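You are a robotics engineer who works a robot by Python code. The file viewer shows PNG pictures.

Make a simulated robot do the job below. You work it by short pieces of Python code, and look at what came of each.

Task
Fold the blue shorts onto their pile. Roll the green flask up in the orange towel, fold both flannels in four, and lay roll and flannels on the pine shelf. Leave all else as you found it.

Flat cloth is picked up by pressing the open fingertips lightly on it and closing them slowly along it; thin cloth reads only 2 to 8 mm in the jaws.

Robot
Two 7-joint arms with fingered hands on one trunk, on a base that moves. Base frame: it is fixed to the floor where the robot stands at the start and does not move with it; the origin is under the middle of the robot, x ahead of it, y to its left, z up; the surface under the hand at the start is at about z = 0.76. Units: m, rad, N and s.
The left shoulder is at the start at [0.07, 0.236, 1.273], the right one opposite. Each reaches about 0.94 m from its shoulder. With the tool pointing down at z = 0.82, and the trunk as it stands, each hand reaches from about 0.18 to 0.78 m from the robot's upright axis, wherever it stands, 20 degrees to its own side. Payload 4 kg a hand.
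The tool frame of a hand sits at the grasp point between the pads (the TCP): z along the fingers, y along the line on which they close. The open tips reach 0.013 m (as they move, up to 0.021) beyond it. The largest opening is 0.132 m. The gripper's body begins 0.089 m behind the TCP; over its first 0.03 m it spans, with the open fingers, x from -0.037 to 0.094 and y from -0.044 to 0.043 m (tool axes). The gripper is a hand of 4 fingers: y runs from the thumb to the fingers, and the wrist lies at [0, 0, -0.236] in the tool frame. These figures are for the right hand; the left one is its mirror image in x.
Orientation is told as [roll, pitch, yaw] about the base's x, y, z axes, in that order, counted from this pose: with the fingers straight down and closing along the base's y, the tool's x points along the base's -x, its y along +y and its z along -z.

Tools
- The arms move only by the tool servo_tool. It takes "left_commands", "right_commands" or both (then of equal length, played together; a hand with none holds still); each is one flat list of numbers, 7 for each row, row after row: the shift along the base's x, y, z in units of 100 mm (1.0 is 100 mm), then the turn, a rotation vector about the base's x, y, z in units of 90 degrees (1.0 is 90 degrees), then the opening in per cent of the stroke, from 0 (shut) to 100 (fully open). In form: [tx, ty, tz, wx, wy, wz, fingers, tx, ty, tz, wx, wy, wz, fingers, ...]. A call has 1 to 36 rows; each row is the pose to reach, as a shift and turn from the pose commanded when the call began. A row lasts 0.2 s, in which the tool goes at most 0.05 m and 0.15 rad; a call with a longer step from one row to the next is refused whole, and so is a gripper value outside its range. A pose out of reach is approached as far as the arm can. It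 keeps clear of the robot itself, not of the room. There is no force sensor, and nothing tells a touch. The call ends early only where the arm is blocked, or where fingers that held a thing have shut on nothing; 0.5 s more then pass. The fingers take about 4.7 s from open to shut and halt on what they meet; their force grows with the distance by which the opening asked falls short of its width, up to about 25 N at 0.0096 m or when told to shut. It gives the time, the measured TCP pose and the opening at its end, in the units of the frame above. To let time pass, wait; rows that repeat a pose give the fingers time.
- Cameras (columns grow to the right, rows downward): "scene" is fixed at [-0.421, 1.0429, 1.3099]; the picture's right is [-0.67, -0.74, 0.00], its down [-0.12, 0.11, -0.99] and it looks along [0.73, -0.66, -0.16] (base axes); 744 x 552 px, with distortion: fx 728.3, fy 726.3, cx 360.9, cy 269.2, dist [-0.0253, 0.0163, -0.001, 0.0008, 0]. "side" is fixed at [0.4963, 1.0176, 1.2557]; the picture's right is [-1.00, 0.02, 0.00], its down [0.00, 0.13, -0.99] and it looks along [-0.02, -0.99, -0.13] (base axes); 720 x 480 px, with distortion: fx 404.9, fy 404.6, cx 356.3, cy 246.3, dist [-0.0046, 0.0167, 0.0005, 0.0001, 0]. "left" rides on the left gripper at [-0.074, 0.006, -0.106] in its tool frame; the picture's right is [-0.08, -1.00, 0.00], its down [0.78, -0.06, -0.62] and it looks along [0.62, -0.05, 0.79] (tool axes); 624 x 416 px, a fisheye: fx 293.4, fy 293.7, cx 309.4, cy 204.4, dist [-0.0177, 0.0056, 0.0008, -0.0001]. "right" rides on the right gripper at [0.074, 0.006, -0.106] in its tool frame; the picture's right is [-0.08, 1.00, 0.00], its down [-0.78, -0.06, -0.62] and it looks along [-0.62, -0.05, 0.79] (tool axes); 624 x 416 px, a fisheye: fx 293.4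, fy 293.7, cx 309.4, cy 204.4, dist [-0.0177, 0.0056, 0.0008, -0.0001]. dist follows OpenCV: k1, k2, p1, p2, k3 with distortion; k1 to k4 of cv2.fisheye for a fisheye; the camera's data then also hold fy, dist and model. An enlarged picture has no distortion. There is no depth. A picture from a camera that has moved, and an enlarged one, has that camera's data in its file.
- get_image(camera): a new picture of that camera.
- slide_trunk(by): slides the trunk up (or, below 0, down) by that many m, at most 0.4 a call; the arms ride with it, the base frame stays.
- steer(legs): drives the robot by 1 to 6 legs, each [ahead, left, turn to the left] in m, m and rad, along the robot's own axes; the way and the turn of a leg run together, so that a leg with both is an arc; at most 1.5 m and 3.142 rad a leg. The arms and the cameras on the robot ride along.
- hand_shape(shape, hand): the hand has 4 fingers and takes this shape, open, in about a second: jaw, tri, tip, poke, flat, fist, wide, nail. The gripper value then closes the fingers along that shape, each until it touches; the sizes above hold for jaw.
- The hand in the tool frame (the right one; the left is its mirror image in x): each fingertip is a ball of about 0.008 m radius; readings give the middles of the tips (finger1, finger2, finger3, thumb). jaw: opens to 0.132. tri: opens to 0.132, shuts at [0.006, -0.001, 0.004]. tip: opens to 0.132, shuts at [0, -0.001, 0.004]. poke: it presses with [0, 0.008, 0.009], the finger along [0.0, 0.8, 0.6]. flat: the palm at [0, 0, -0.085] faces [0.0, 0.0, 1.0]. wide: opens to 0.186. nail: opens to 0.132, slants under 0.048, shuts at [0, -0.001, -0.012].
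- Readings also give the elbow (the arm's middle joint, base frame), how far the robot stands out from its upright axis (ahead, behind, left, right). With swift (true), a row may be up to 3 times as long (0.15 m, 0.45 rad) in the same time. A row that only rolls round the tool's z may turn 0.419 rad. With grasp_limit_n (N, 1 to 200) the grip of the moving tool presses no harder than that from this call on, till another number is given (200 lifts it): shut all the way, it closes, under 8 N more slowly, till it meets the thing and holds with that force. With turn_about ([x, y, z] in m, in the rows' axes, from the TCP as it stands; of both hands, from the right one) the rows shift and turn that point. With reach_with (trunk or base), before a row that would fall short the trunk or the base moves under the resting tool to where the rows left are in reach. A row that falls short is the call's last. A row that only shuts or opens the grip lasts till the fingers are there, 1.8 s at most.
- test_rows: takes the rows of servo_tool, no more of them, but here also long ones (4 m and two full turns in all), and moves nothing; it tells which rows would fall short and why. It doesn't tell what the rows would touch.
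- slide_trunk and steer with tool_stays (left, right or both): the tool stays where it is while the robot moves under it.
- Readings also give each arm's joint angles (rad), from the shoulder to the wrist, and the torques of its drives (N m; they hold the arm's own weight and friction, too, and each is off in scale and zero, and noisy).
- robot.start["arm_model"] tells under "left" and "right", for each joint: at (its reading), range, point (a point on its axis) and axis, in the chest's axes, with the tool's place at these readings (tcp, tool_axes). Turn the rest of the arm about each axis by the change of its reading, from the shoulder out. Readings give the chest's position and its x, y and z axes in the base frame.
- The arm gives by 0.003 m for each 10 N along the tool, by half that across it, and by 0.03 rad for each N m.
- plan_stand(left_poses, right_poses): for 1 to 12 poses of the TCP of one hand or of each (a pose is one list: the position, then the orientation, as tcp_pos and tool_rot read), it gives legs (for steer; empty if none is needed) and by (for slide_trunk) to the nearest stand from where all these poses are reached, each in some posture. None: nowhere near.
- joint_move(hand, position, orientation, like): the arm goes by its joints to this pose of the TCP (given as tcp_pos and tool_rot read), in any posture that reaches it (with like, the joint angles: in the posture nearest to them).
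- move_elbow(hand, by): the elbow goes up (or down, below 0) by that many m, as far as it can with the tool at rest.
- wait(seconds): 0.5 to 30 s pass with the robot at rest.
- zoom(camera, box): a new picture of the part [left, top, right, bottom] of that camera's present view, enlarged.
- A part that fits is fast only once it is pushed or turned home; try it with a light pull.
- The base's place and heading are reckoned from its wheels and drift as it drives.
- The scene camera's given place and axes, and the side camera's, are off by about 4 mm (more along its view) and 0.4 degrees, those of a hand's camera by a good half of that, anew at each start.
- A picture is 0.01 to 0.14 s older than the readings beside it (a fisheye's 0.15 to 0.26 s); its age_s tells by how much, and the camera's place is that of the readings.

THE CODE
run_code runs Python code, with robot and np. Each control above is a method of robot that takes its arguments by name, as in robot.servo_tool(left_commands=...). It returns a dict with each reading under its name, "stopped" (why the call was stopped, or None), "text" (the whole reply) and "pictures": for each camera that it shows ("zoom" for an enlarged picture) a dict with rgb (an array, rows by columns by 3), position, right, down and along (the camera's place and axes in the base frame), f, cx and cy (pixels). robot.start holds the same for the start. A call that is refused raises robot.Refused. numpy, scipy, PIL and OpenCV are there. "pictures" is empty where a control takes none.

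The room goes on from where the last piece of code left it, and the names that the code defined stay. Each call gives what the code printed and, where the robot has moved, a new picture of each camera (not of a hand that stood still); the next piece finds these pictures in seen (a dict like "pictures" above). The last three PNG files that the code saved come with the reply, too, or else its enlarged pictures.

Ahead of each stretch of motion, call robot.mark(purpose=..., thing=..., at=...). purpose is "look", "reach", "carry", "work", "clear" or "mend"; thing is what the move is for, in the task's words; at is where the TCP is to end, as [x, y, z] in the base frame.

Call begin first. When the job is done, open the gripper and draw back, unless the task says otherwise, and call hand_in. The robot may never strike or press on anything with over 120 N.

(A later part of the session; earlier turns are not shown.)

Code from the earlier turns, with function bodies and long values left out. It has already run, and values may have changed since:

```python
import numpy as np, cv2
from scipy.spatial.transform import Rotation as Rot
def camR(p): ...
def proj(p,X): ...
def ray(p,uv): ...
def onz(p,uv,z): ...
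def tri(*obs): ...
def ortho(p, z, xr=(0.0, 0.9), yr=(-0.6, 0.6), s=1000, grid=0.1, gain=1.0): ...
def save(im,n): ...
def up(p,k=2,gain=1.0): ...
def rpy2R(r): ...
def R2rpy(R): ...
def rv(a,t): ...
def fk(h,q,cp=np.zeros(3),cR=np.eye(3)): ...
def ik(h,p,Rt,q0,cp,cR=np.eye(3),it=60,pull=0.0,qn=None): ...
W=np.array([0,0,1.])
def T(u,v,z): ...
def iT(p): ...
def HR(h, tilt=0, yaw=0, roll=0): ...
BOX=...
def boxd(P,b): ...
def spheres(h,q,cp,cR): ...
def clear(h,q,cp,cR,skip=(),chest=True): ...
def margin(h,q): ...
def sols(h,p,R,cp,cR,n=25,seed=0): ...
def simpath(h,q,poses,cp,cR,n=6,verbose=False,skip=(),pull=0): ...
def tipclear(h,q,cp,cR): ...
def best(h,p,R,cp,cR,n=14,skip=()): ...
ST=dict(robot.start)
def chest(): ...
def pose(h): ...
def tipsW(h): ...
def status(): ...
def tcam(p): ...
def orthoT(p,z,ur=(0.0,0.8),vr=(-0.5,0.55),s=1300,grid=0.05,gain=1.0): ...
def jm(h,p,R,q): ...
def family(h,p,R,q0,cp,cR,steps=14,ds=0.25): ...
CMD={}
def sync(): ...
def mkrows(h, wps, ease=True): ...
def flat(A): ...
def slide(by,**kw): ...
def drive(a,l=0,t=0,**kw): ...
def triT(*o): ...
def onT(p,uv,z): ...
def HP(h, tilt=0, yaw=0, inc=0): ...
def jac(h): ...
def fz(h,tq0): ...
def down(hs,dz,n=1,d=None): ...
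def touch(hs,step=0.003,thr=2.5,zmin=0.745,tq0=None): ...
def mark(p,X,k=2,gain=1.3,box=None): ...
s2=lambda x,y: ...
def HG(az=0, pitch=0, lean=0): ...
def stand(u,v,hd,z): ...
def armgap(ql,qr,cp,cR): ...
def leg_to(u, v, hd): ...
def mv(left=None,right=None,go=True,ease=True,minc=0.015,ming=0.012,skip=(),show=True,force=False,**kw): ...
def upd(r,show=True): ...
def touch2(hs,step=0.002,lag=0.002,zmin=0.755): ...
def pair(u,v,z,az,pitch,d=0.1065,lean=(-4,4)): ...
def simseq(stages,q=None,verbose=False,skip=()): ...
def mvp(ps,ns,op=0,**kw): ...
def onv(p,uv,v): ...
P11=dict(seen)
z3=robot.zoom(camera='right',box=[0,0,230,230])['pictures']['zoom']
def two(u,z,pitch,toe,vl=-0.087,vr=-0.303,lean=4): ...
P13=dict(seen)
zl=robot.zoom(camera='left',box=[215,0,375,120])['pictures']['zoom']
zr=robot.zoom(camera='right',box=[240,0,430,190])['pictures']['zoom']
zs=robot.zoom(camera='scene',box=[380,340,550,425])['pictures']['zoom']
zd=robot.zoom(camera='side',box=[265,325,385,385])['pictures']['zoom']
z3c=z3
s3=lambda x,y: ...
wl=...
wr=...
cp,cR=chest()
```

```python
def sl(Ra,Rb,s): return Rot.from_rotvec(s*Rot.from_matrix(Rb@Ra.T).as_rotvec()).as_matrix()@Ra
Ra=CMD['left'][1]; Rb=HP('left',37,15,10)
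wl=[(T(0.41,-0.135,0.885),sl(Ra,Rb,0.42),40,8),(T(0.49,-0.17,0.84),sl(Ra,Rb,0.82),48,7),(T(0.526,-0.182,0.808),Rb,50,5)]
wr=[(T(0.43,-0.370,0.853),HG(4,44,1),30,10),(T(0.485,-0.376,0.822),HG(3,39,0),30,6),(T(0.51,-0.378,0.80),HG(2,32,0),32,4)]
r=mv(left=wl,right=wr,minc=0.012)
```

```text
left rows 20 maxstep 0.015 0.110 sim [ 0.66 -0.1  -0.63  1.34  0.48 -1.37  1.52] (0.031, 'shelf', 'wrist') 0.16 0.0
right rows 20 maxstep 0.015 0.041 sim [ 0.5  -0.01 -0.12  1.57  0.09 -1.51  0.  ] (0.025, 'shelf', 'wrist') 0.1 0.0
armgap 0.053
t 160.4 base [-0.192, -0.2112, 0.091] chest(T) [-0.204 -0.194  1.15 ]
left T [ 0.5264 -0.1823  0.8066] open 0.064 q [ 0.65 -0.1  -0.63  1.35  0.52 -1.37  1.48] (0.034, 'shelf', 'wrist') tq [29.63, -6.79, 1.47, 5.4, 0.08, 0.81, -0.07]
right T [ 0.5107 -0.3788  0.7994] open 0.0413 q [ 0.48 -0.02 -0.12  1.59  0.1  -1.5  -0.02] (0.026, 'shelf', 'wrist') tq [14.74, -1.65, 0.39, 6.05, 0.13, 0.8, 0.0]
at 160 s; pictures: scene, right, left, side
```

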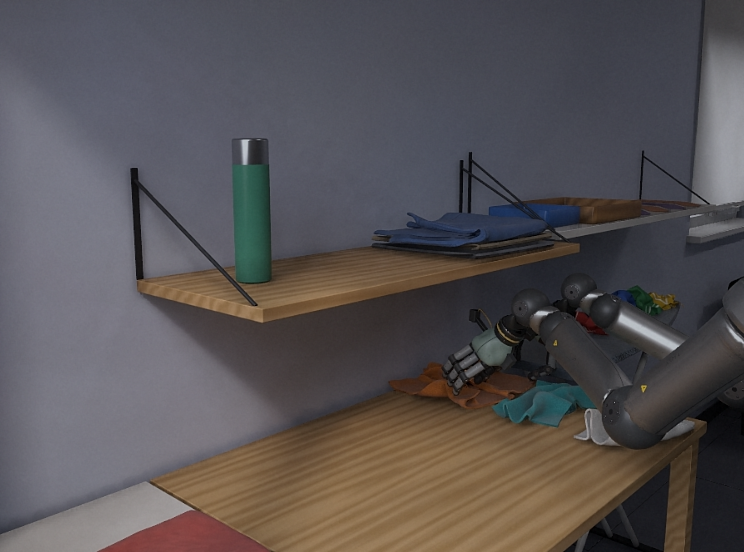

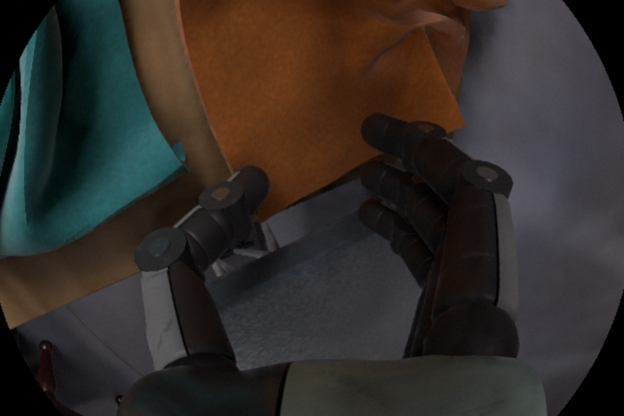

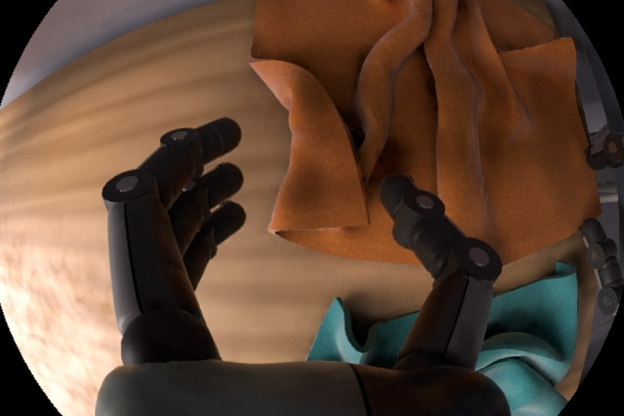

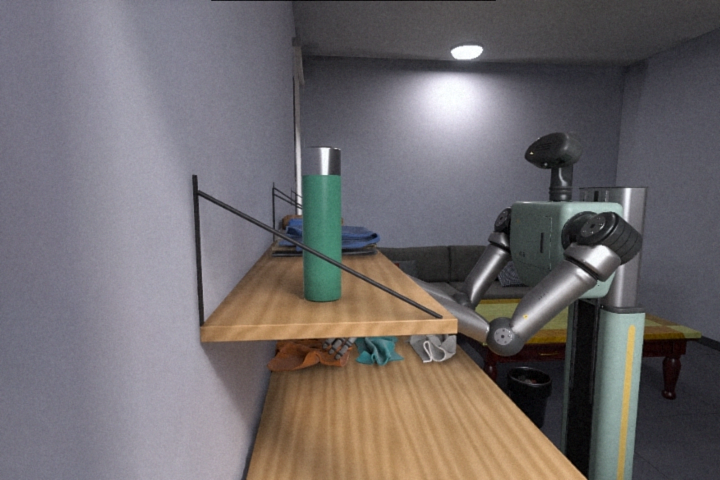

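```python
P14=dict(seen)
print('C1',triT((zl,(323,276)),(P14['left'],(368,225))),'loop',triT((zl,(373,470)),(P14['left'],(269,230))))
print('peak',triT((zl,(210,497)),(P14['left'],(251,62))))
print('C2',triT((zr,(830-624,547)),(P14['right'],(260,222))),triT((P14['left'],(600,212)),(P14['right'],(260,222))))
print('right peak',triT((zr,(1047-624,425)),(P14['right'],(463,126))),triT((P14['left'],(573,38)),(P14['right'],(463,126))))
print('teal corner',triT((zr,(811-624,436)),(P14['right'],(186,168))))
for h in ['left','right']: print(iT(tipsW(h)))
save(np.hstack([orthoT(P14['left'],0.757,(0.42,0.68),(-0.43,-0.1),2200,gain=1.6),orthoT(P14['right'],0.758,(0.42,0.68),(-0.47,-0.28),2200,gain=2)]),'a')
```

```text
C1 (array([ 0.505 , -0.2087,  0.7755]), [0.0006, 0.0006]) loop (array([ 0.5061, -0.1504,  0.7596]), [0.0007, 0.0007])
peak (array([ 0.619 , -0.1453,  0.76  ]), [0.002, 0.002])
C2 (array([ 0.4957, -0.4138,  0.7626]), [0.0016, 0.0016]) (array([ 0.4923, -0.4068,  0.7699]), [0.0025, 0.0025])
right peak (array([ 0.6034, -0.3624,  0.8149]), [0.0005, 0.0005]) (array([ 0.6104, -0.3643,  0.8103]), [0.0016, 0.0016])
teal corner (array([ 0.4627, -0.3552,  0.782 ]), [0.0027, 0.0027])
[[ 0.5533 -0.1486  0.8226]
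 [ 0.5353 -0.1433  0.8083]
 [ 0.5178 -0.1386  0.7944]
 [ 0.5221 -0.224   0.7978]]
[[ 0.5366 -0.3547  0.8106]
 [ 0.5384 -0.3776  0.8102]
 [ 0.5379 -0.4005  0.81  ]
 [ 0.4873 -0.3796  0.7802]]
at 160 s; pictures: a.png
```

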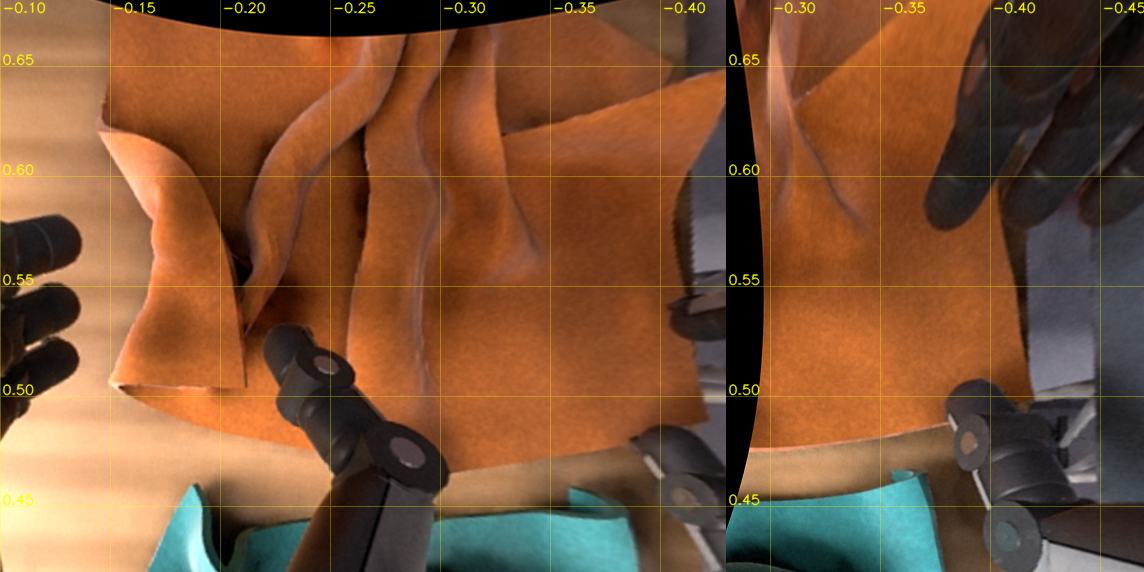

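```python
wl=[(T(0.523,-0.182,0.785),HP('left',36,13,12),54,5),(T(0.521,-0.182,0.7745),HP('left',35,12,13),54,6)]
wr=[(T(0.526,-0.375,0.781),HG(1,16,0),38,5),(T(0.533,-0.374,0.774),HG(0,2,0),43,6)]
r=mv(left=wl,right=wr,minc=0.01)
for h in ['left','right']: print(iT(tipsW(h)),ST[h+'_tcp_pos'][2]-CMD[h][0][2])
if r: TQ=touch2(['right'],step=0.0025,lag=0.003,zmin=0.758)
```

```text
left rows 11 maxstep 0.006 0.017 sim [ 0.68 -0.1  -0.75  1.23  0.6  -1.36  1.56] (0.035, 'shelf', 'wrist') 0.3 0.0
right rows 11 maxstep 0.007 0.073 sim [ 0.96 -0.07 -0.07  0.79  0.1  -1.72  0.01] (0.013, 'shelf', 'wrist') 0.29 0.0
armgap 0.05
t 163.1 base [-0.192, -0.2112, 0.091] chest(T) [-0.204 -0.194  1.15 ]
left T [ 0.5219 -0.183   0.7759] open 0.0691 q [ 0.68 -0.1  -0.74  1.24  0.61 -1.36  1.55] (0.061, 'shelf', 'wrist') tq [25.44, -6.29, 1.36, 4.26, 0.06, 0.04, -0.16]
right T [ 0.5333 -0.3741  0.7741] open 0.057 q [ 0.96 -0.07 -0.06  0.8   0.09 -1.72  0.  ] (0.013, 'shelf', 'wrist') tq [19.48, -1.28, 0.47, 5.24, -0.03, 0.41, -0.06]
[[ 0.5465 -0.1446  0.7927]
 [ 0.5282 -0.1407  0.78  ]
 [ 0.5096 -0.1359  0.7661]
 [ 0.5205 -0.2272  0.7664]] 0.0014000000000000679
[[ 0.5679 -0.3501  0.7696]
 [ 0.5682 -0.3741  0.7712]
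 [ 0.5677 -0.3969  0.7702]
 [ 0.4937 -0.3745  0.7695]] 9.999999999998899e-05
right cmd 0.7715 meas 0.7736 lag 0.0020 F 1.8 [0.0051 0.0052 0.0049 0.0032]
right cmd 0.7690 meas 0.7733 lag 0.0042 F 4.6 [0.0051 0.0052 0.0049 0.0032]
at 164 s; pictures: scene, right, left, side
```

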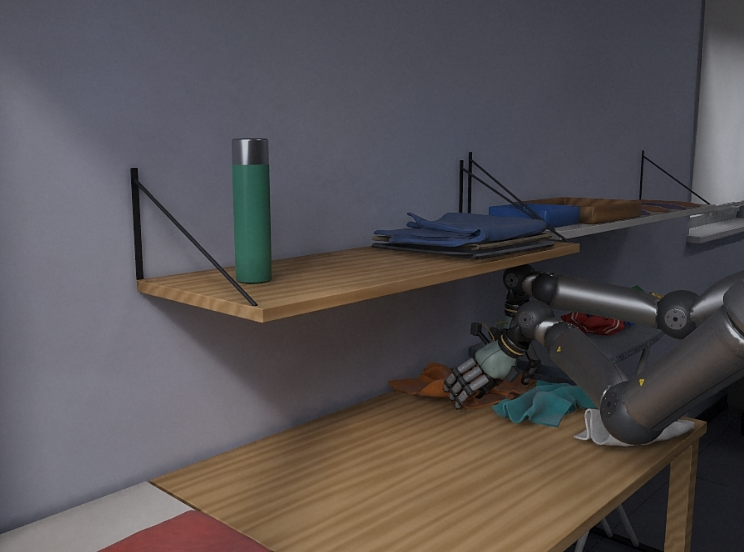

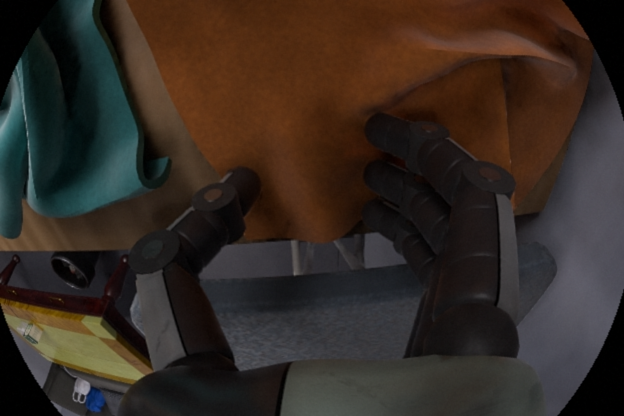

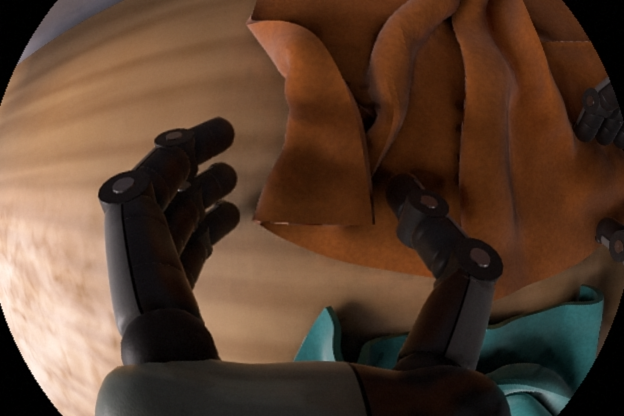

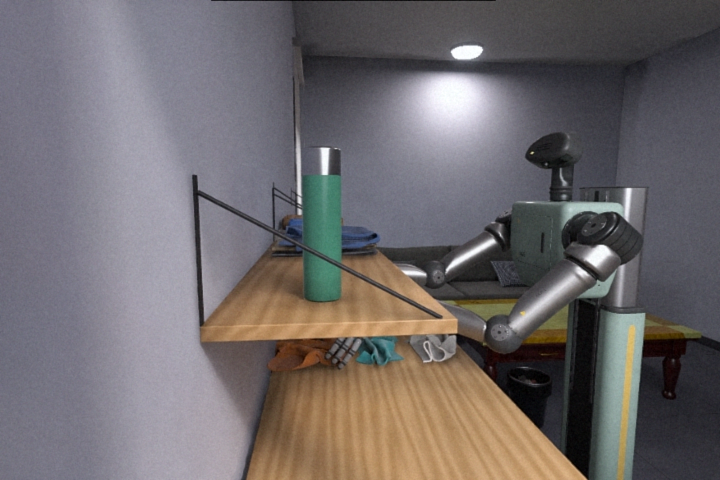

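```python
robot.mark(purpose='work',thing='orange towel',at=list(T(0.522,-0.155,0.80)))
wl=[(T(0.5215,-0.180,0.7768),None,52,1),(T(0.522,-0.168,0.776),None,34,6),(T(0.523,-0.157,0.786),HP('left',38,12,9),20,6)]
wr=[(CMD['right'][0]-0.0015*W,None,None,1),(None,None,14,12)]
r=mv(left=wl,right=wr,minc=0.005,ease=False)
for h in ['left','right']: print(iT(tipsW(h)),ST[h+'_tcp_pos'][2]-CMD[h][0][2])
```

```text
left rows 13 maxstep 0.003 0.015 sim [ 0.59 -0.07 -0.6   1.36  0.53 -1.31  1.48] (0.057, 'shelf', 'wrist') 0.3 0.0
right rows 13 maxstep 0.001 0.000 sim [ 0.97 -0.07 -0.07  0.76  0.09 -1.69  0.01] (0.02, 'shelf', 'wrist') 0.31 0.0
t 167.5 base [-0.192, -0.2112, 0.091] chest(T) [-0.204 -0.194  1.149]
left T [ 0.5235 -0.1568  0.7854] open 0.0254 q [ 0.6  -0.07 -0.61  1.37  0.54 -1.32  1.48] (0.057, 'shelf', 'wrist') tq [28.65, -5.21, 1.03, 5.81, 0.19, 0.65, -0.03]
right T [ 0.5356 -0.3734  0.7705] open 0.0178 q [ 0.96 -0.07 -0.06  0.79  0.09 -1.7   0.  ] (0.016, 'shelf', 'wrist') tq [15.44, -1.05, 0.52, 3.76, 0.1, -0.76, -0.06]
[[ 0.5466 -0.1398  0.7982]
 [ 0.5286 -0.1374  0.7841]
 [ 0.5109 -0.132   0.77  ]
 [ 0.5238 -0.1788  0.7794]] -0.0006000000000000449
[[ 0.5492 -0.3499  0.7678]
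 [ 0.5497 -0.3734  0.7684]
 [ 0.5503 -0.397   0.7681]
 [ 0.5262 -0.3733  0.7704]] 0.0029999999999997806
at 167 s; pictures: scene, right, left, side
```

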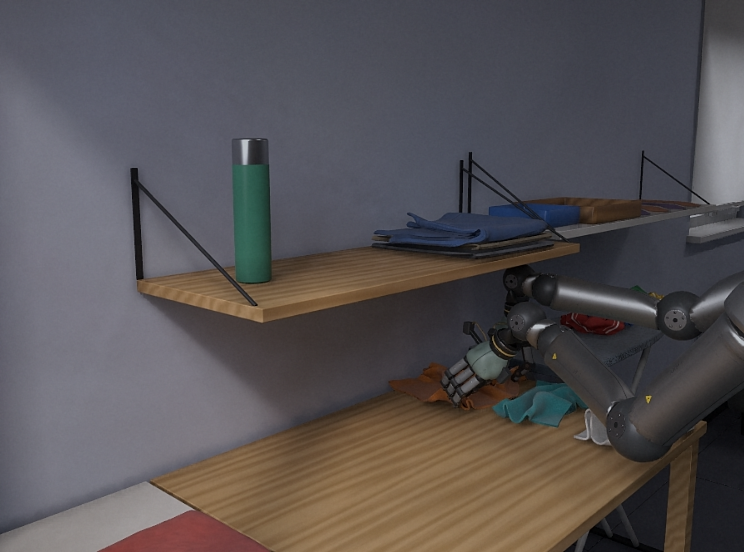

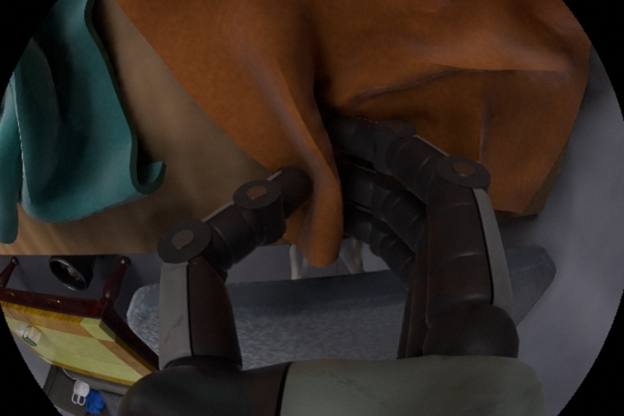

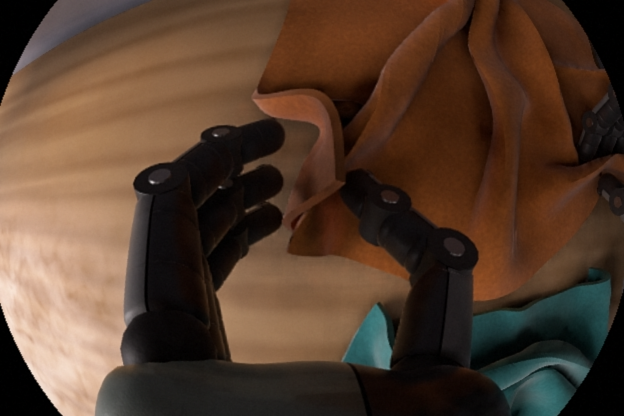

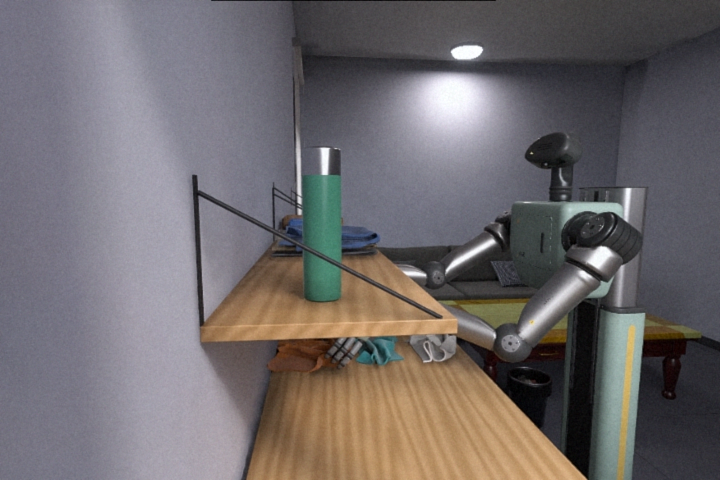

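```python
wl=[(T(0.528,-0.157,0.784),None,0,6),(None,None,0,1)]
wr=[(CMD['right'][0]+0.003*W,None,0,6),(None,None,0,1)]
r=mv(left=wl,right=wr,minc=0.005,ease=False)
for h in ['left','right']: print(ST[h+'_fingertips'])
# plan the way out
S1=[{'left':(T(0.515,-0.14,0.80),HP('left',44,14,3)),'right':(T(0.52,-0.372,0.785),HG(0,22,0))},
    {'left':(T(0.48,-0.09,0.84),HP('left',55,16,0)),'right':(T(0.49,-0.37,0.82),HG(3,45,0))},
    {'left':(T(0.42,-0.02,0.89),HP('left',62,18,0)),'right':(T(0.43,-0.37,0.88),HG(6,62,0))},
    {'left':(T(0.38,0.02,0.92),HP('left',62,18,0)),'right':(T(0.38,-0.365,0.92),HG(8,62,0))}]
q=simseq([(None,S1)])
```

```text
left rows 7 maxstep 0.001 0.000 sim [ 0.6  -0.08 -0.59  1.34  0.52 -1.3   1.48] (0.057, 'shelf', 'wrist') 0.32 0.0
right rows 7 maxstep 0.001 0.000 sim [ 0.96 -0.07 -0.07  0.78  0.09 -1.71  0.01] (0.017, 'shelf', 'wrist') 0.3 0.0
t 170.1 base [-0.192, -0.2112, 0.091] chest(T) [-0.204 -0.194  1.149]
left T [ 0.528  -0.1571  0.7838] open 0.0078 q [ 0.6  -0.08 -0.6   1.35  0.53 -1.31  1.48] (0.058, 'shelf', 'wrist') tq [28.55, -5.65, 1.15, 5.58, 0.12, 0.78, -0.01]
right T [ 0.5341 -0.3738  0.7722] open 0.0057 q [ 0.95 -0.07 -0.06  0.8   0.09 -1.72  0.  ] (0.015, 'shelf', 'wrist') tq [18.04, -0.65, 0.53, 4.68, 0.07, -0.22, -0.04]
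[[-0.0225, 0.0001, -0.0002], [0.0, 0.0152, 0.0049], [0.0231, 0.0047, 0.0016], [-0.0007, -0.0059, 0.0001]]
[[0.0234, 0.0031, 0.002], [0.0005, 0.0137, 0.0054], [-0.0236, 0.0036, 0.002], [-0.0004, -0.0055, 0.0015]]
stand None {'left': array([ 0.526, -0.158,  0.784]), 'right': array([ 0.532, -0.375,  0.773])}
    l [ 0.43 -0.12 -0.35  1.56  0.33 -1.23  1.38] (0.058, 'shelf', 'wrist') m0.28 e0.0 r [ 0.63 -0.03 -0.14  1.37  0.12 -1.61  0.03] (0.014, 'shelf', 'wrist') m0.29 e0.0 gap 0.108
    l [ 0.22 -0.28 -0.    1.87 -0.05 -1.16  1.27] (0.062, 'table', 'fore') m0.12 e0.0 r [ 0.32  0.01 -0.16  1.8   0.12 -1.33  0.  ] (0.02, 'shelf', 'wrist') m0.38 e0.0 gap 0.167
    l [ 0.25 -0.4   0.51  2.11 -1.15 -1.19  1.86] (0.045, 'shelf', 'cam') m0.0 e0.0 r [ 0.06 -0.01 -0.1   2.15  0.02 -1.12 -0.02] (0.064, 'table', 'fore') m0.37 e0.0 gap 0.229
    l [ 0.22  0.15  0.32  2.26 -1.47 -0.95  2.73] (0.045, 'shelf', 'cam') m0.0 e0.0 r [-0.   -0.08 -0.06  2.35 -0.1  -1.27 -0.02] (0.059, 'chest', 'fore') m0.17 e0.0 gap 0.286
at 170 s; pictures: scene, right, left, side
```

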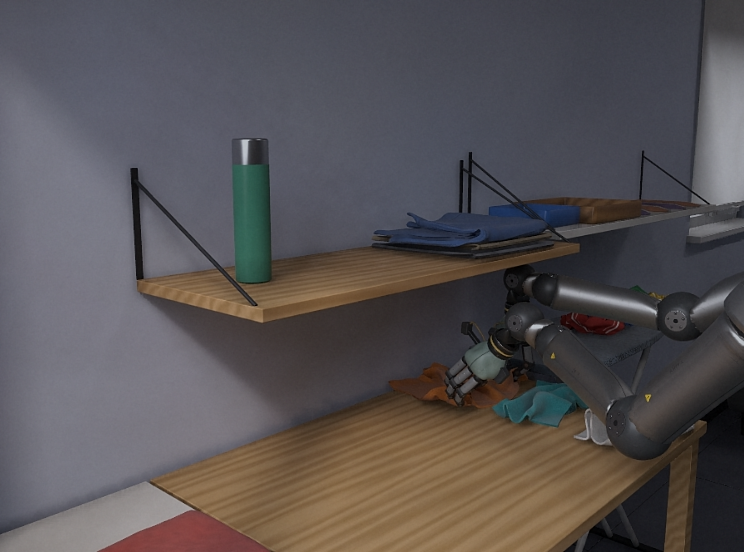

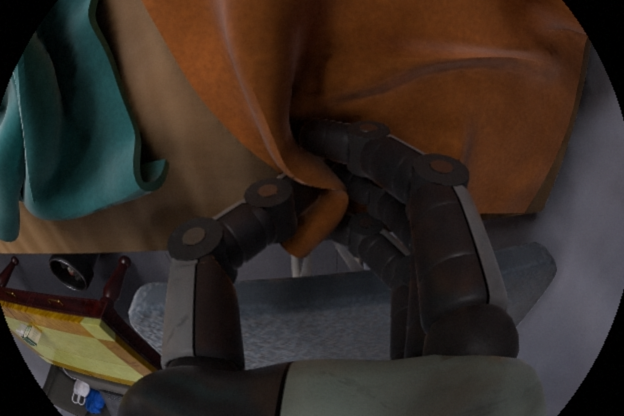

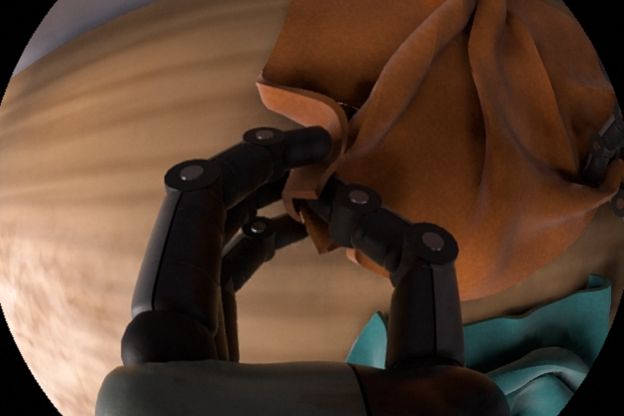

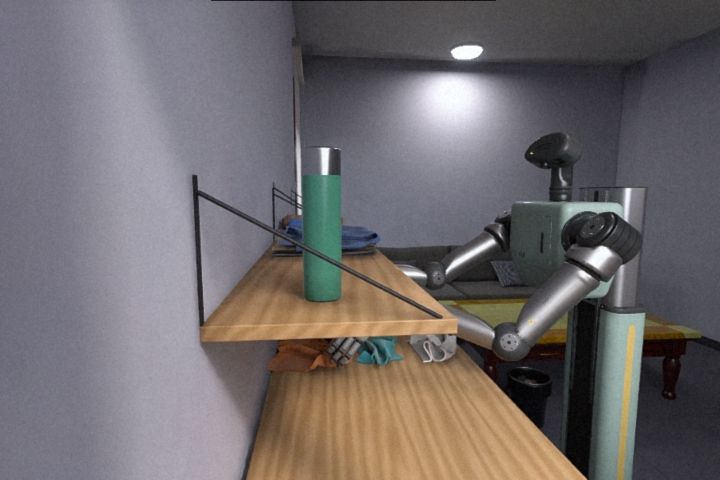

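```python
robot.mark(purpose='carry',thing='orange towel',at=list(T(0.12,0.02,0.79)))
wl=[(T(0.522,-0.135,0.80),HP('left',44,15,4),0,4),(T(0.51,-0.04,0.845),HP('left',56,17,0),0,6),(T(0.495,0.135,0.885),HP('left',64,18,0),0,8)]
wr=[(T(0.528,-0.372,0.779),HG(0,20,0),0,4),(T(0.512,-0.335,0.825),HG(5,48,0),0,6),(T(0.495,-0.205,0.885),HG(14,66,0),0,8)]
r=mv(left=wl,right=wr,minc=0.012)
```

```text
left rows 18 maxstep 0.030 0.055 sim [ 0.88 -0.34  1.34  1.65 -1.47 -1.38  1.5 ] (0.042, 'shelf', 'cam') 0.0 0.0
right rows 18 maxstep 0.025 0.103 sim [ 0.33  0.   -0.52  1.81  0.29 -0.97  0.02] (0.017, 'shelf', 'wrist') 0.3 0.0
t 174.9 base [-0.192, -0.2112, 0.091] chest(T) [-0.204 -0.192  1.149]
left T [0.4951 0.1349 0.8843] open 0.0 q [ 0.36  0.27  0.41  1.72 -1.13 -0.72  2.21] (0.041, 'shelf', 'cam') tq [23.38, 9.81, 2.16, 4.88, 1.38, 0.05, -0.03]
right T [ 0.4947 -0.2017  0.8844] open 0.0024 q [ 0.31 -0.03 -0.49  1.81  0.28 -0.96 -0.02] (0.065, 'table', 'fore') tq [12.33, -3.71, 3.38, 5.9, 0.81, 1.33, -0.04]
at 175 s; pictures: scene, right, left, side
```

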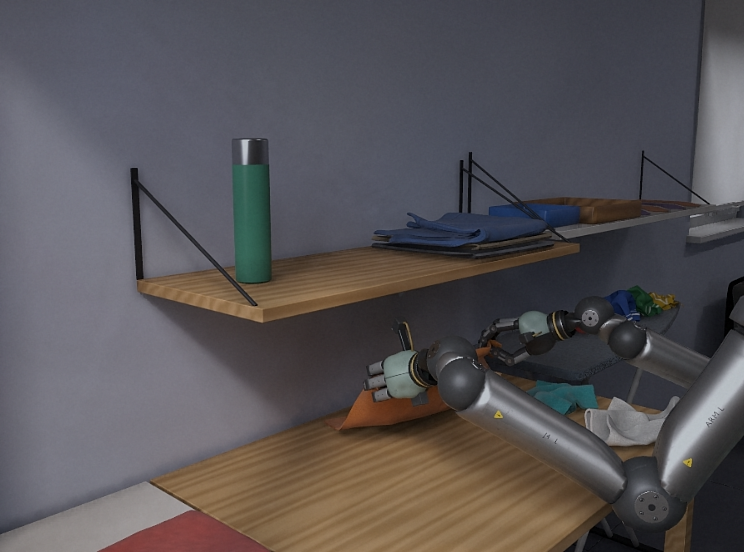

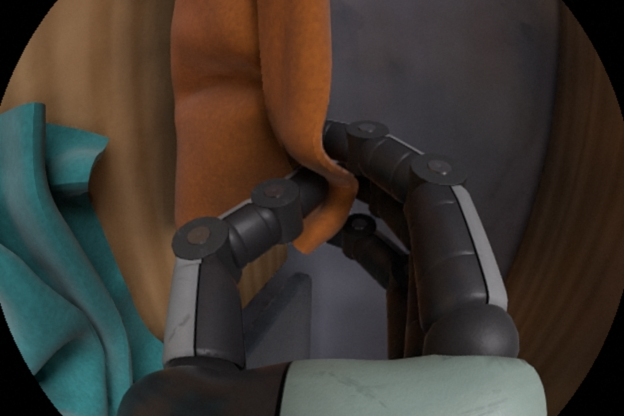

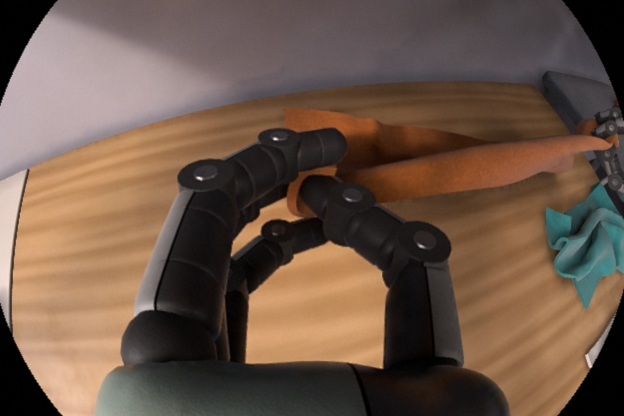

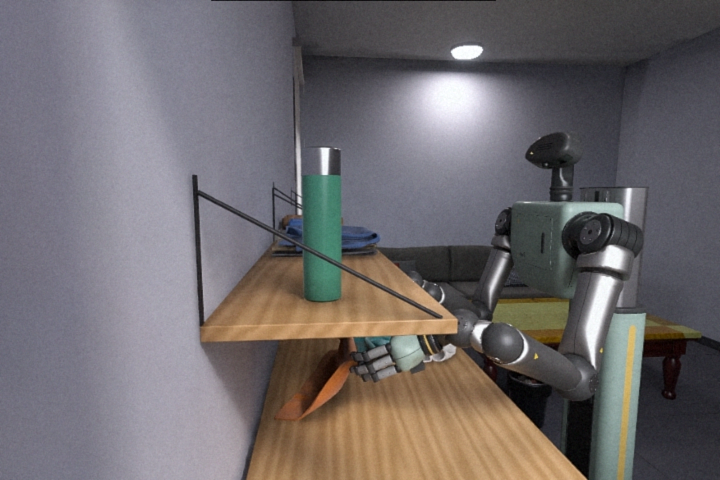

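```python
P15=dict(seen)
print(ST['left_fingertips'],ST['right_fingertips'],ST['left_tool_rot'],R2rpy(CMD['left'][1]),ST['right_tool_rot'],R2rpy(CMD['right'][1]))
za=robot.zoom(camera='left',box=[240,90,420,270])['pictures']['zoom']; zb=robot.zoom(camera='side',box=[265,335,405,430])['pictures']['zoom']; zc=robot.zoom(camera='scene',box=[315,310,545,440])['pictures']['zoom']
save(up(za,1.2,1.6),'a'); save(np.vstack([up(zb,1,1.5),up(zc,1,2)[:,:720]]),'b')
```

```text
[[-0.0229, -0.0055, -0.0011], [0.0002, 0.0138, 0.0058], [0.0227, -0.004, -0.0015], [0.0002, -0.0039, 0.0005]] [[0.0229, 0.0029, 0.0032], [0.0004, 0.0144, 0.0066], [-0.0232, -0.0002, 0.0008], [-0.0007, -0.0035, -0.0003]] [-0.021, -1.122, -0.215] [ 0.     -1.117  -0.2321] [1.154, 0.002, -1.239] [ 1.1519  0.     -1.2444]
at 175 s; pictures: a.png, b.png
```

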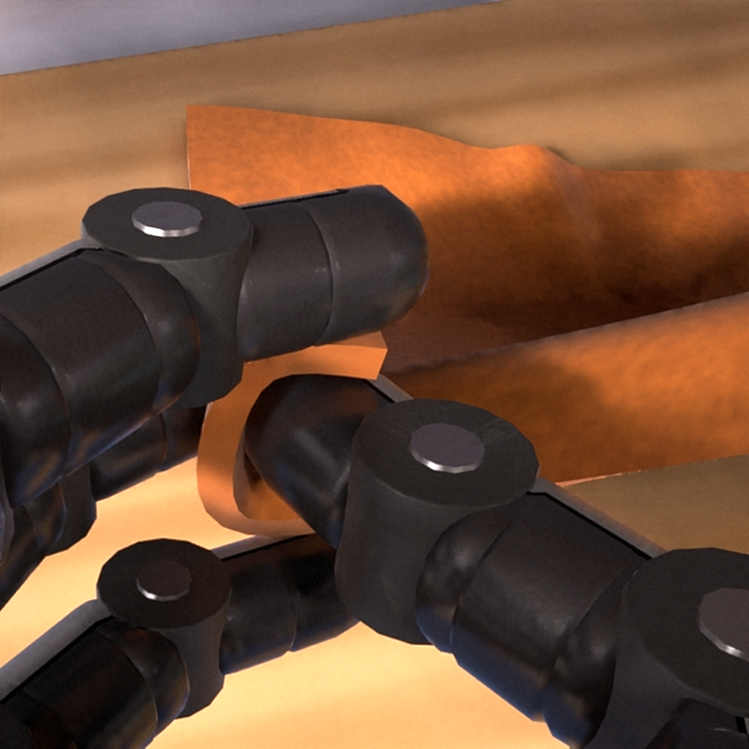

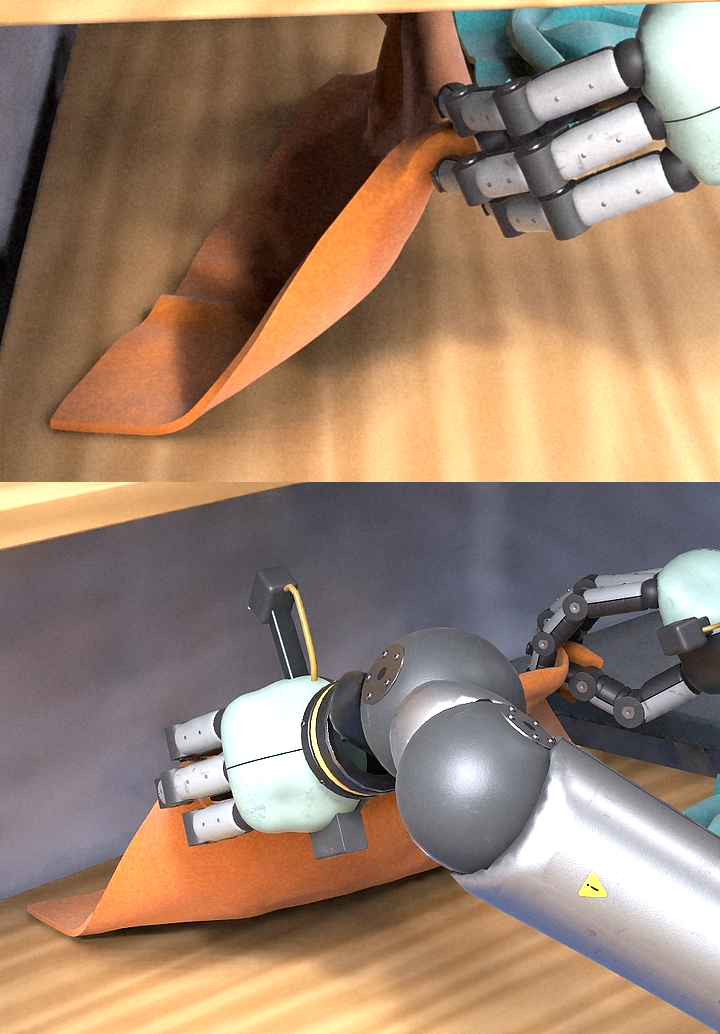

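```python
r=mv(left=[(T(0.485,0.129,0.89),None,0,2)],right=[(T(0.485,-0.199,0.89),None,0,2)],minc=0.012)
r=upd(robot.steer(legs=[[-0.015,0.16,0],[-0.06,0.065,-0.008],[-0.115,0.0,0]])); sync()
```

```text
left rows 2 maxstep 0.006 0.000 sim [ 0.35  0.26  0.41  1.76 -1.16 -0.74  2.25] (0.037, 'shelf', 'cam') 0.31 0.0
right rows 2 maxstep 0.006 0.000 sim [ 0.31 -0.02 -0.53  1.84  0.35 -0.98 -0.05] (0.066, 'table', 'fore') 0.38 0.0
t 176.7 base [-0.192, -0.2112, 0.091] chest(T) [-0.204 -0.193  1.149]
left T [0.486  0.1283 0.8895] open 0.0 q [ 0.35  0.26  0.41  1.77 -1.16 -0.74  2.25] (0.035, 'shelf', 'cam') tq [22.78, 7.32, 1.07, 5.14, 1.09, 0.53, 0.02]
right T [ 0.486  -0.1992  0.8889] open 0.0024 q [ 0.3  -0.02 -0.52  1.84  0.33 -0.97 -0.04] (0.067, 'table', 'fore') tq [11.66, -4.48, 2.14, 6.05, 0.17, 1.28, -0.01]
t 180.3 base [-0.403, -0.005, 0.084] chest(T) [-0.394  0.031  1.149]
left T [0.2995 0.3467 0.889 ] open 0.0 q [ 0.35  0.26  0.4   1.77 -1.16 -0.74  2.25] (0.09, 'counter', 'upper') tq [23.0, 7.85, 1.12, 4.86, 1.07, 0.59, -0.03]
right T [0.2971 0.0185 0.8889] open 0.0024 q [ 0.3  -0.02 -0.52  1.84  0.33 -0.97 -0.04] (0.097, 'chest', 'fore') tq [12.42, -5.2, 2.16, 5.77, 0.28, 1.33, -0.03]
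at 180 s; pictures: scene, right, left, side
```

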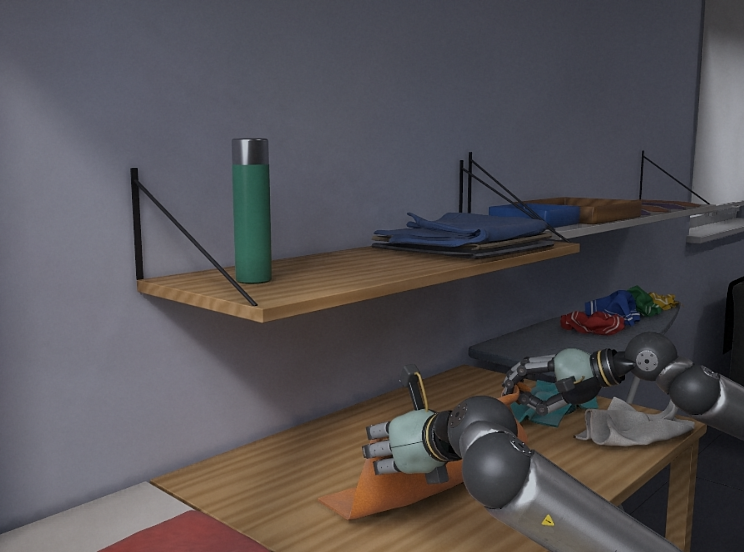

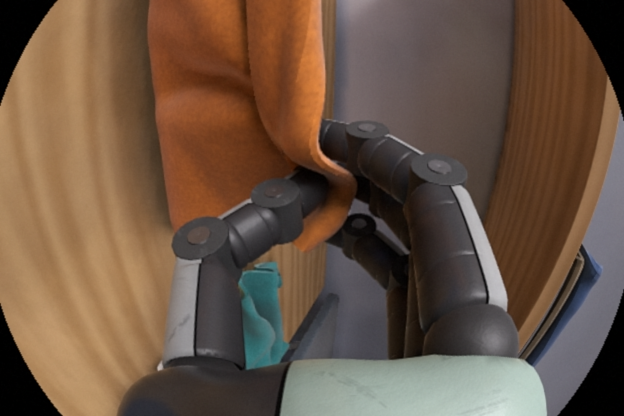

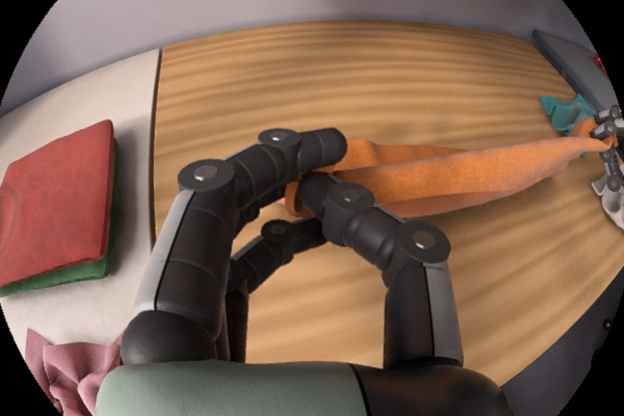

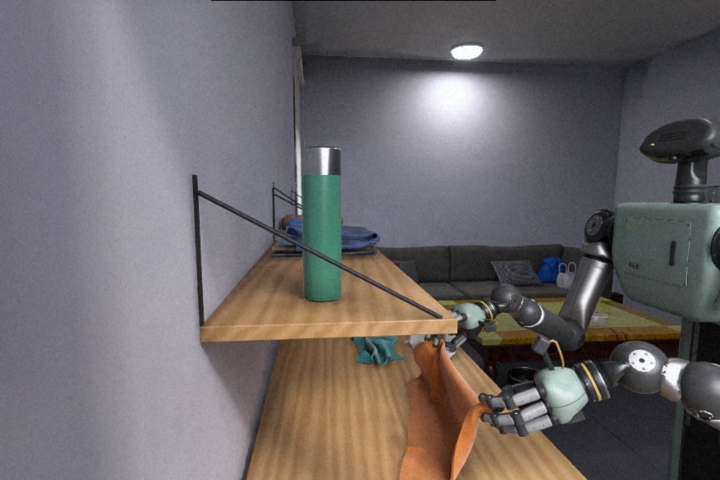

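```python
wl=[(T(0.235,0.349,0.84),HP('left',55,20,0),0,5),(T(0.16,0.351,0.785),HP('left',40,24,0),0,7)]
wr=[(T(0.24,0.02,0.84),HG(14,52,0),0,5),(T(0.178,0.022,0.781),HG(12,30,0),0,7)]
r=mv(left=wl,right=wr,minc=0.012)
zb=robot.zoom(camera='side',box=[385,360,565,480])['pictures']['zoom']; save(up(zb,1,1.4),'b')
```

```text
left rows 12 maxstep 0.021 0.052 sim [ 0.13  0.58  0.25  1.95 -1.47 -0.68  2.74] (0.05, 'counter', 'upper') 0.0 0.0
right rows 12 maxstep 0.020 0.073 sim [ 0.39  0.08 -0.78  1.85  0.62 -1.65 -0.02] (0.078, 'table', 'palm') 0.36 0.0
t 183.2 base [-0.403, -0.0051, 0.084] chest(T) [-0.394  0.031  1.149]
left T [0.1598 0.3507 0.7851] open 0.0 q [ 0.09  0.81  0.08  1.99 -1.24 -0.56  2.83] (0.074, 'table', 'palm') tq [16.13, 12.56, 4.88, 2.9, 1.0, 0.08, -0.1]
right T [0.1773 0.0222 0.7812] open 0.0024 q [ 0.39  0.09 -0.78  1.86  0.61 -1.65 -0.  ] (0.079, 'table', 'palm') tq [11.14, -4.57, 3.43, 4.75, 0.02, 0.47, -0.08]
at 183 s; pictures: scene, right, left, side, b.png
```

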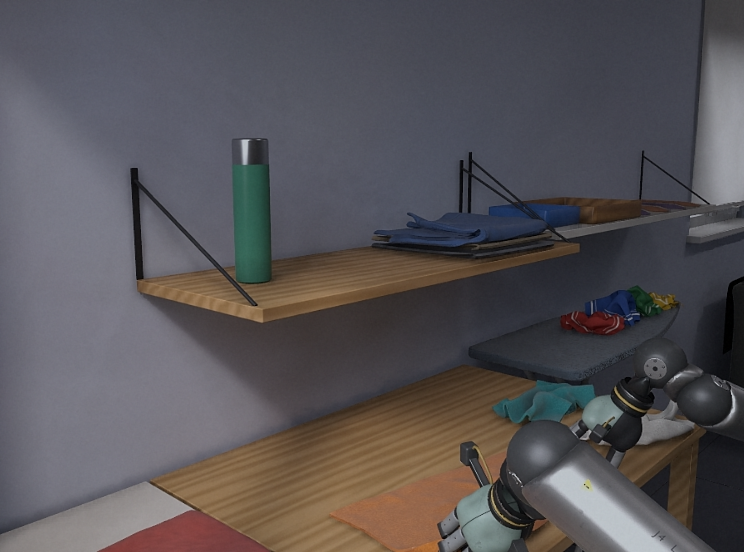

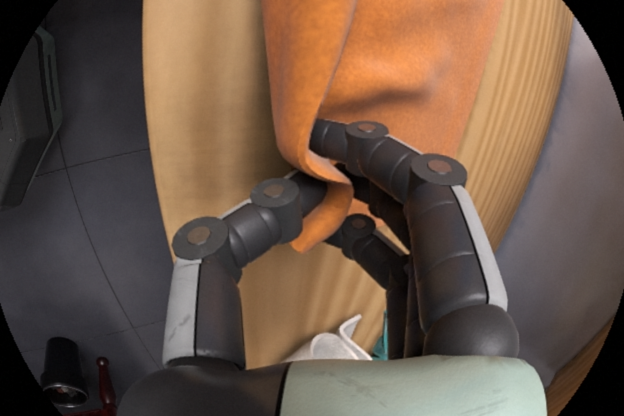

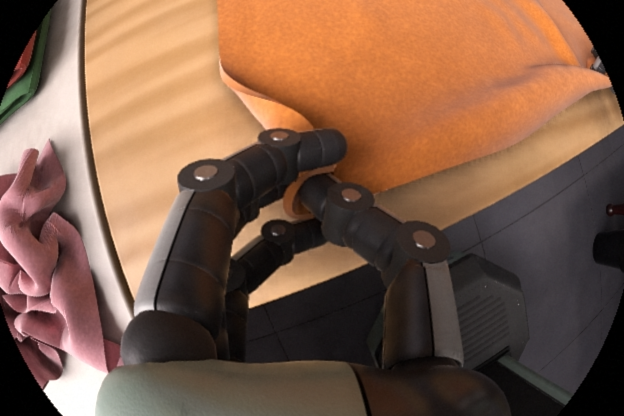

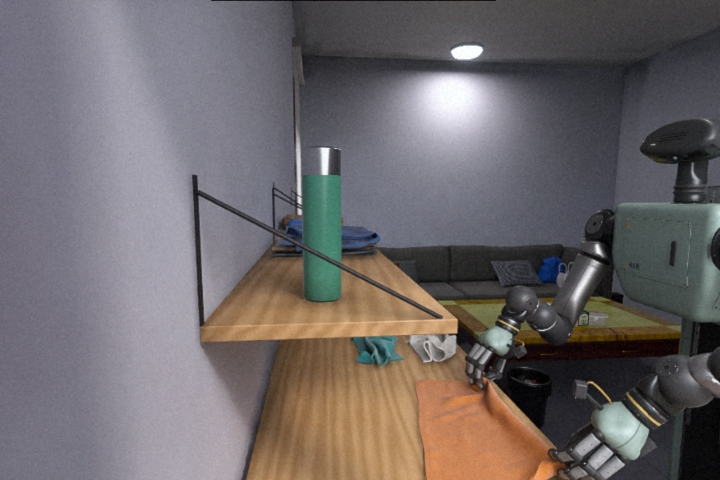

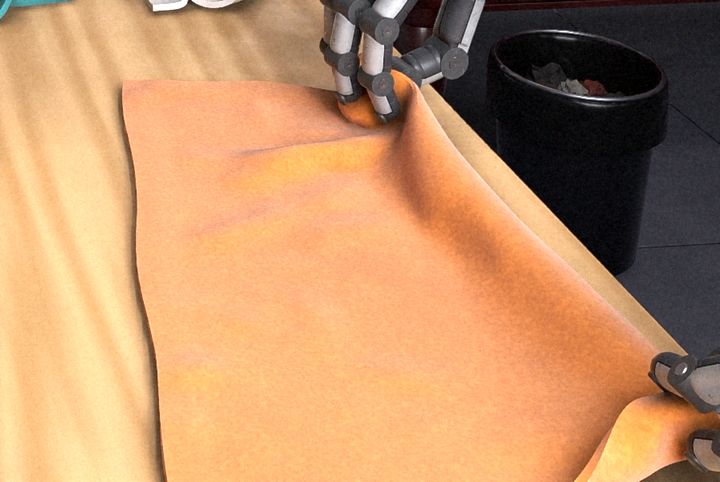

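```python
robot.mark(purpose='clear',thing='orange towel',at=list(T(0.17,0.0,0.87)))
wl=[(T(0.158,0.356,0.781),HP('left',38,24,5),20,5),(T(0.142,0.40,0.778),HP('left',37,26,13),32,4),(T(0.135,0.43,0.785),HP('left',38,28,13),40,3),(T(0.17,0.42,0.87),HP('left',45,30,5),55,5)]
wr=[(T(0.172,0.022,0.784),HG(12,28,0),20,5),(T(0.160,0.02,0.788),HG(12,27,0),34,4),(T(0.158,0.018,0.815),HG(12,32,0),44,3),(T(0.17,0.0,0.87),HG(16,42,0),55,5)]
r=mv(left=wl,right=wr,minc=0.012)
zb=robot.zoom(camera='side',box=[385,360,565,480])['pictures']['zoom']; save(up(zb,1,1.4),'b')
```

```text
left rows 17 maxstep 0.027 0.057 sim [ 0.07  0.98  0.26  1.97 -1.27 -0.33  2.79] (0.071, 'table', 'palm') 0.13 0.0
right rows 17 maxstep 0.015 0.049 sim [ 0.4   0.19 -0.76  2.12  0.61 -1.65 -0.04] (0.079, 'table', 'palm') 0.26 0.0
t 187.8 base [-0.403, -0.0051, 0.084] chest(T) [-0.394  0.031  1.15 ]
left T [0.1698 0.4203 0.8703] open 0.0726 q [ 0.05  1.    0.26  1.98 -1.24 -0.32  2.79] (0.148, 'counter', 'palm') tq [14.81, 14.95, 5.35, 2.31, 1.17, 0.2, -0.01]
right T [0.1698 0.0008 0.8697] open 0.0721 q [ 0.38  0.18 -0.75  2.13  0.59 -1.65 -0.04] (0.091, 'chest', 'fore') tq [10.63, -3.65, 3.46, 4.92, 0.0, 0.81, -0.04]
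at 188 s; pictures: scene, right, left, side, b.png
```

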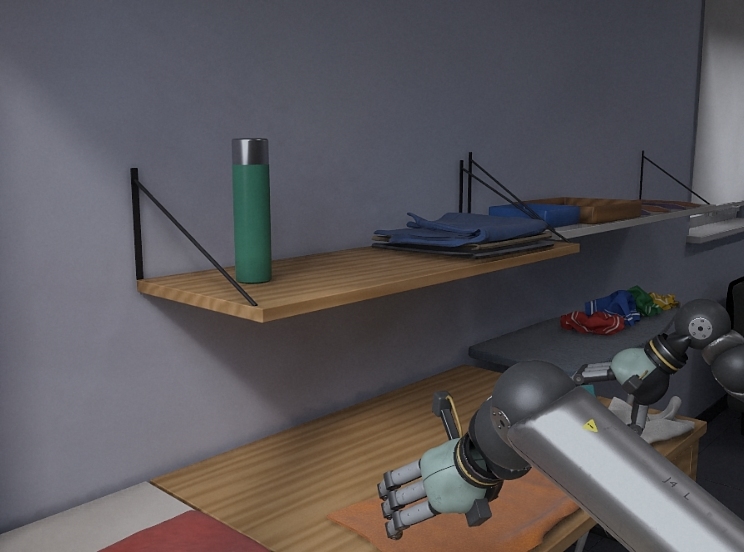

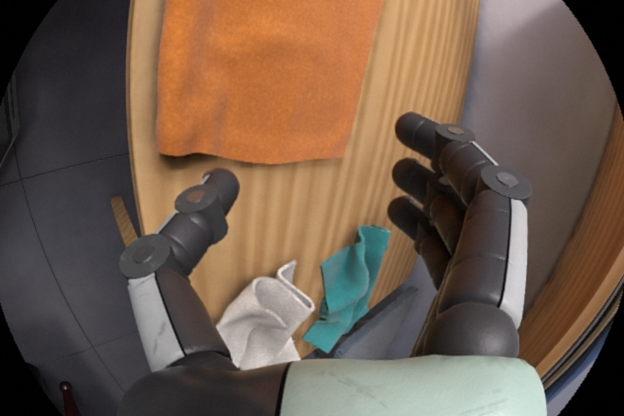

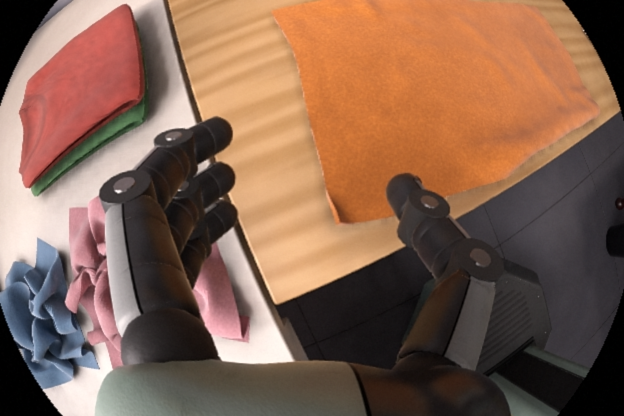

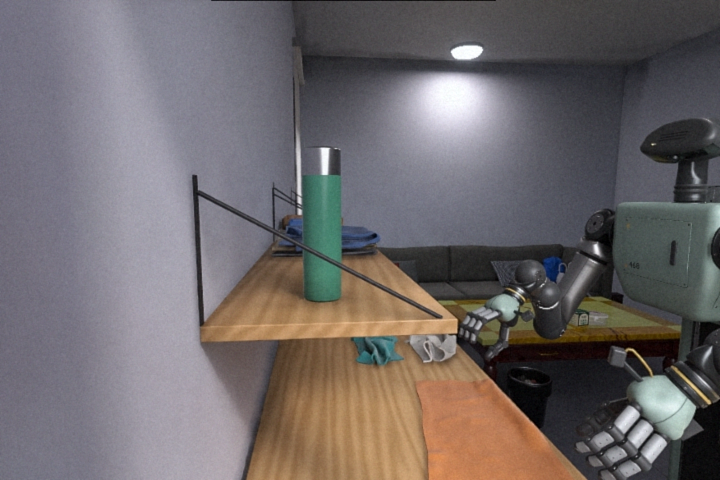

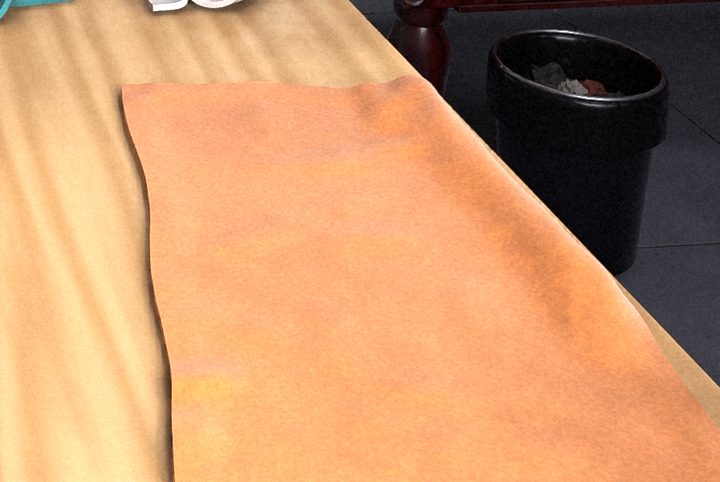

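```python
P16=dict(seen)
save(np.hstack([orthoT(P16['left'],0.756,(0.05,0.45),(-0.08,0.5),1600),orthoT(P16['right'],0.758,(0.05,0.45),(-0.2,0.15),1600)]),'a')
print('left corners',onT(P16['left'],[(273,12),(337,222),(598,108)],0.756),'right',onT(P16['right'],[(342,157),(158,153)],0.759),'table',onT(P16['left'],[(276,303)],0.751))
zf=robot.zoom(camera='side',box=[240,135,410,310])['pictures']['zoom']; zg=robot.zoom(camera='scene',box=[170,125,340,295])['pictures']['zoom']
save(np.hstack([up(zf,1,1.1)[:720],up(zg,1,1.4)[:720]]),'b'); print(zf['rgb'].shape,zg['rgb'].shape)
```

```text
left corners [[ 0.3868  0.3709  0.756 ]
 [ 0.1539  0.4037  0.756 ]
 [ 0.1381 -0.0261  0.756 ]] right [[ 0.3237 -0.0392  0.759 ]
 [ 0.131  -0.0092  0.759 ]] table [0.1111 0.4779 0.751 ]
Traceback (most recent call last):
  File "code86", line 6, in <module>
    save(np.hstack([up(zf,1,1.1)[:720],up(zg,1,1.4)[:720]]),'b'); print(zf['rgb'].shape,zg['rgb'].shape)
         ~~~~~~~~~^^^^^^^^^^^^^^^^^^^^^^^^^^^^^^^^^^^^^^^^^
ValueError: all the input array dimensions except for the concatenation axis must match exactly, but along dimension 0, the array at index 0 has size 482 and the array at index 1 has size 552
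at 188 s; pictures: a.png
```

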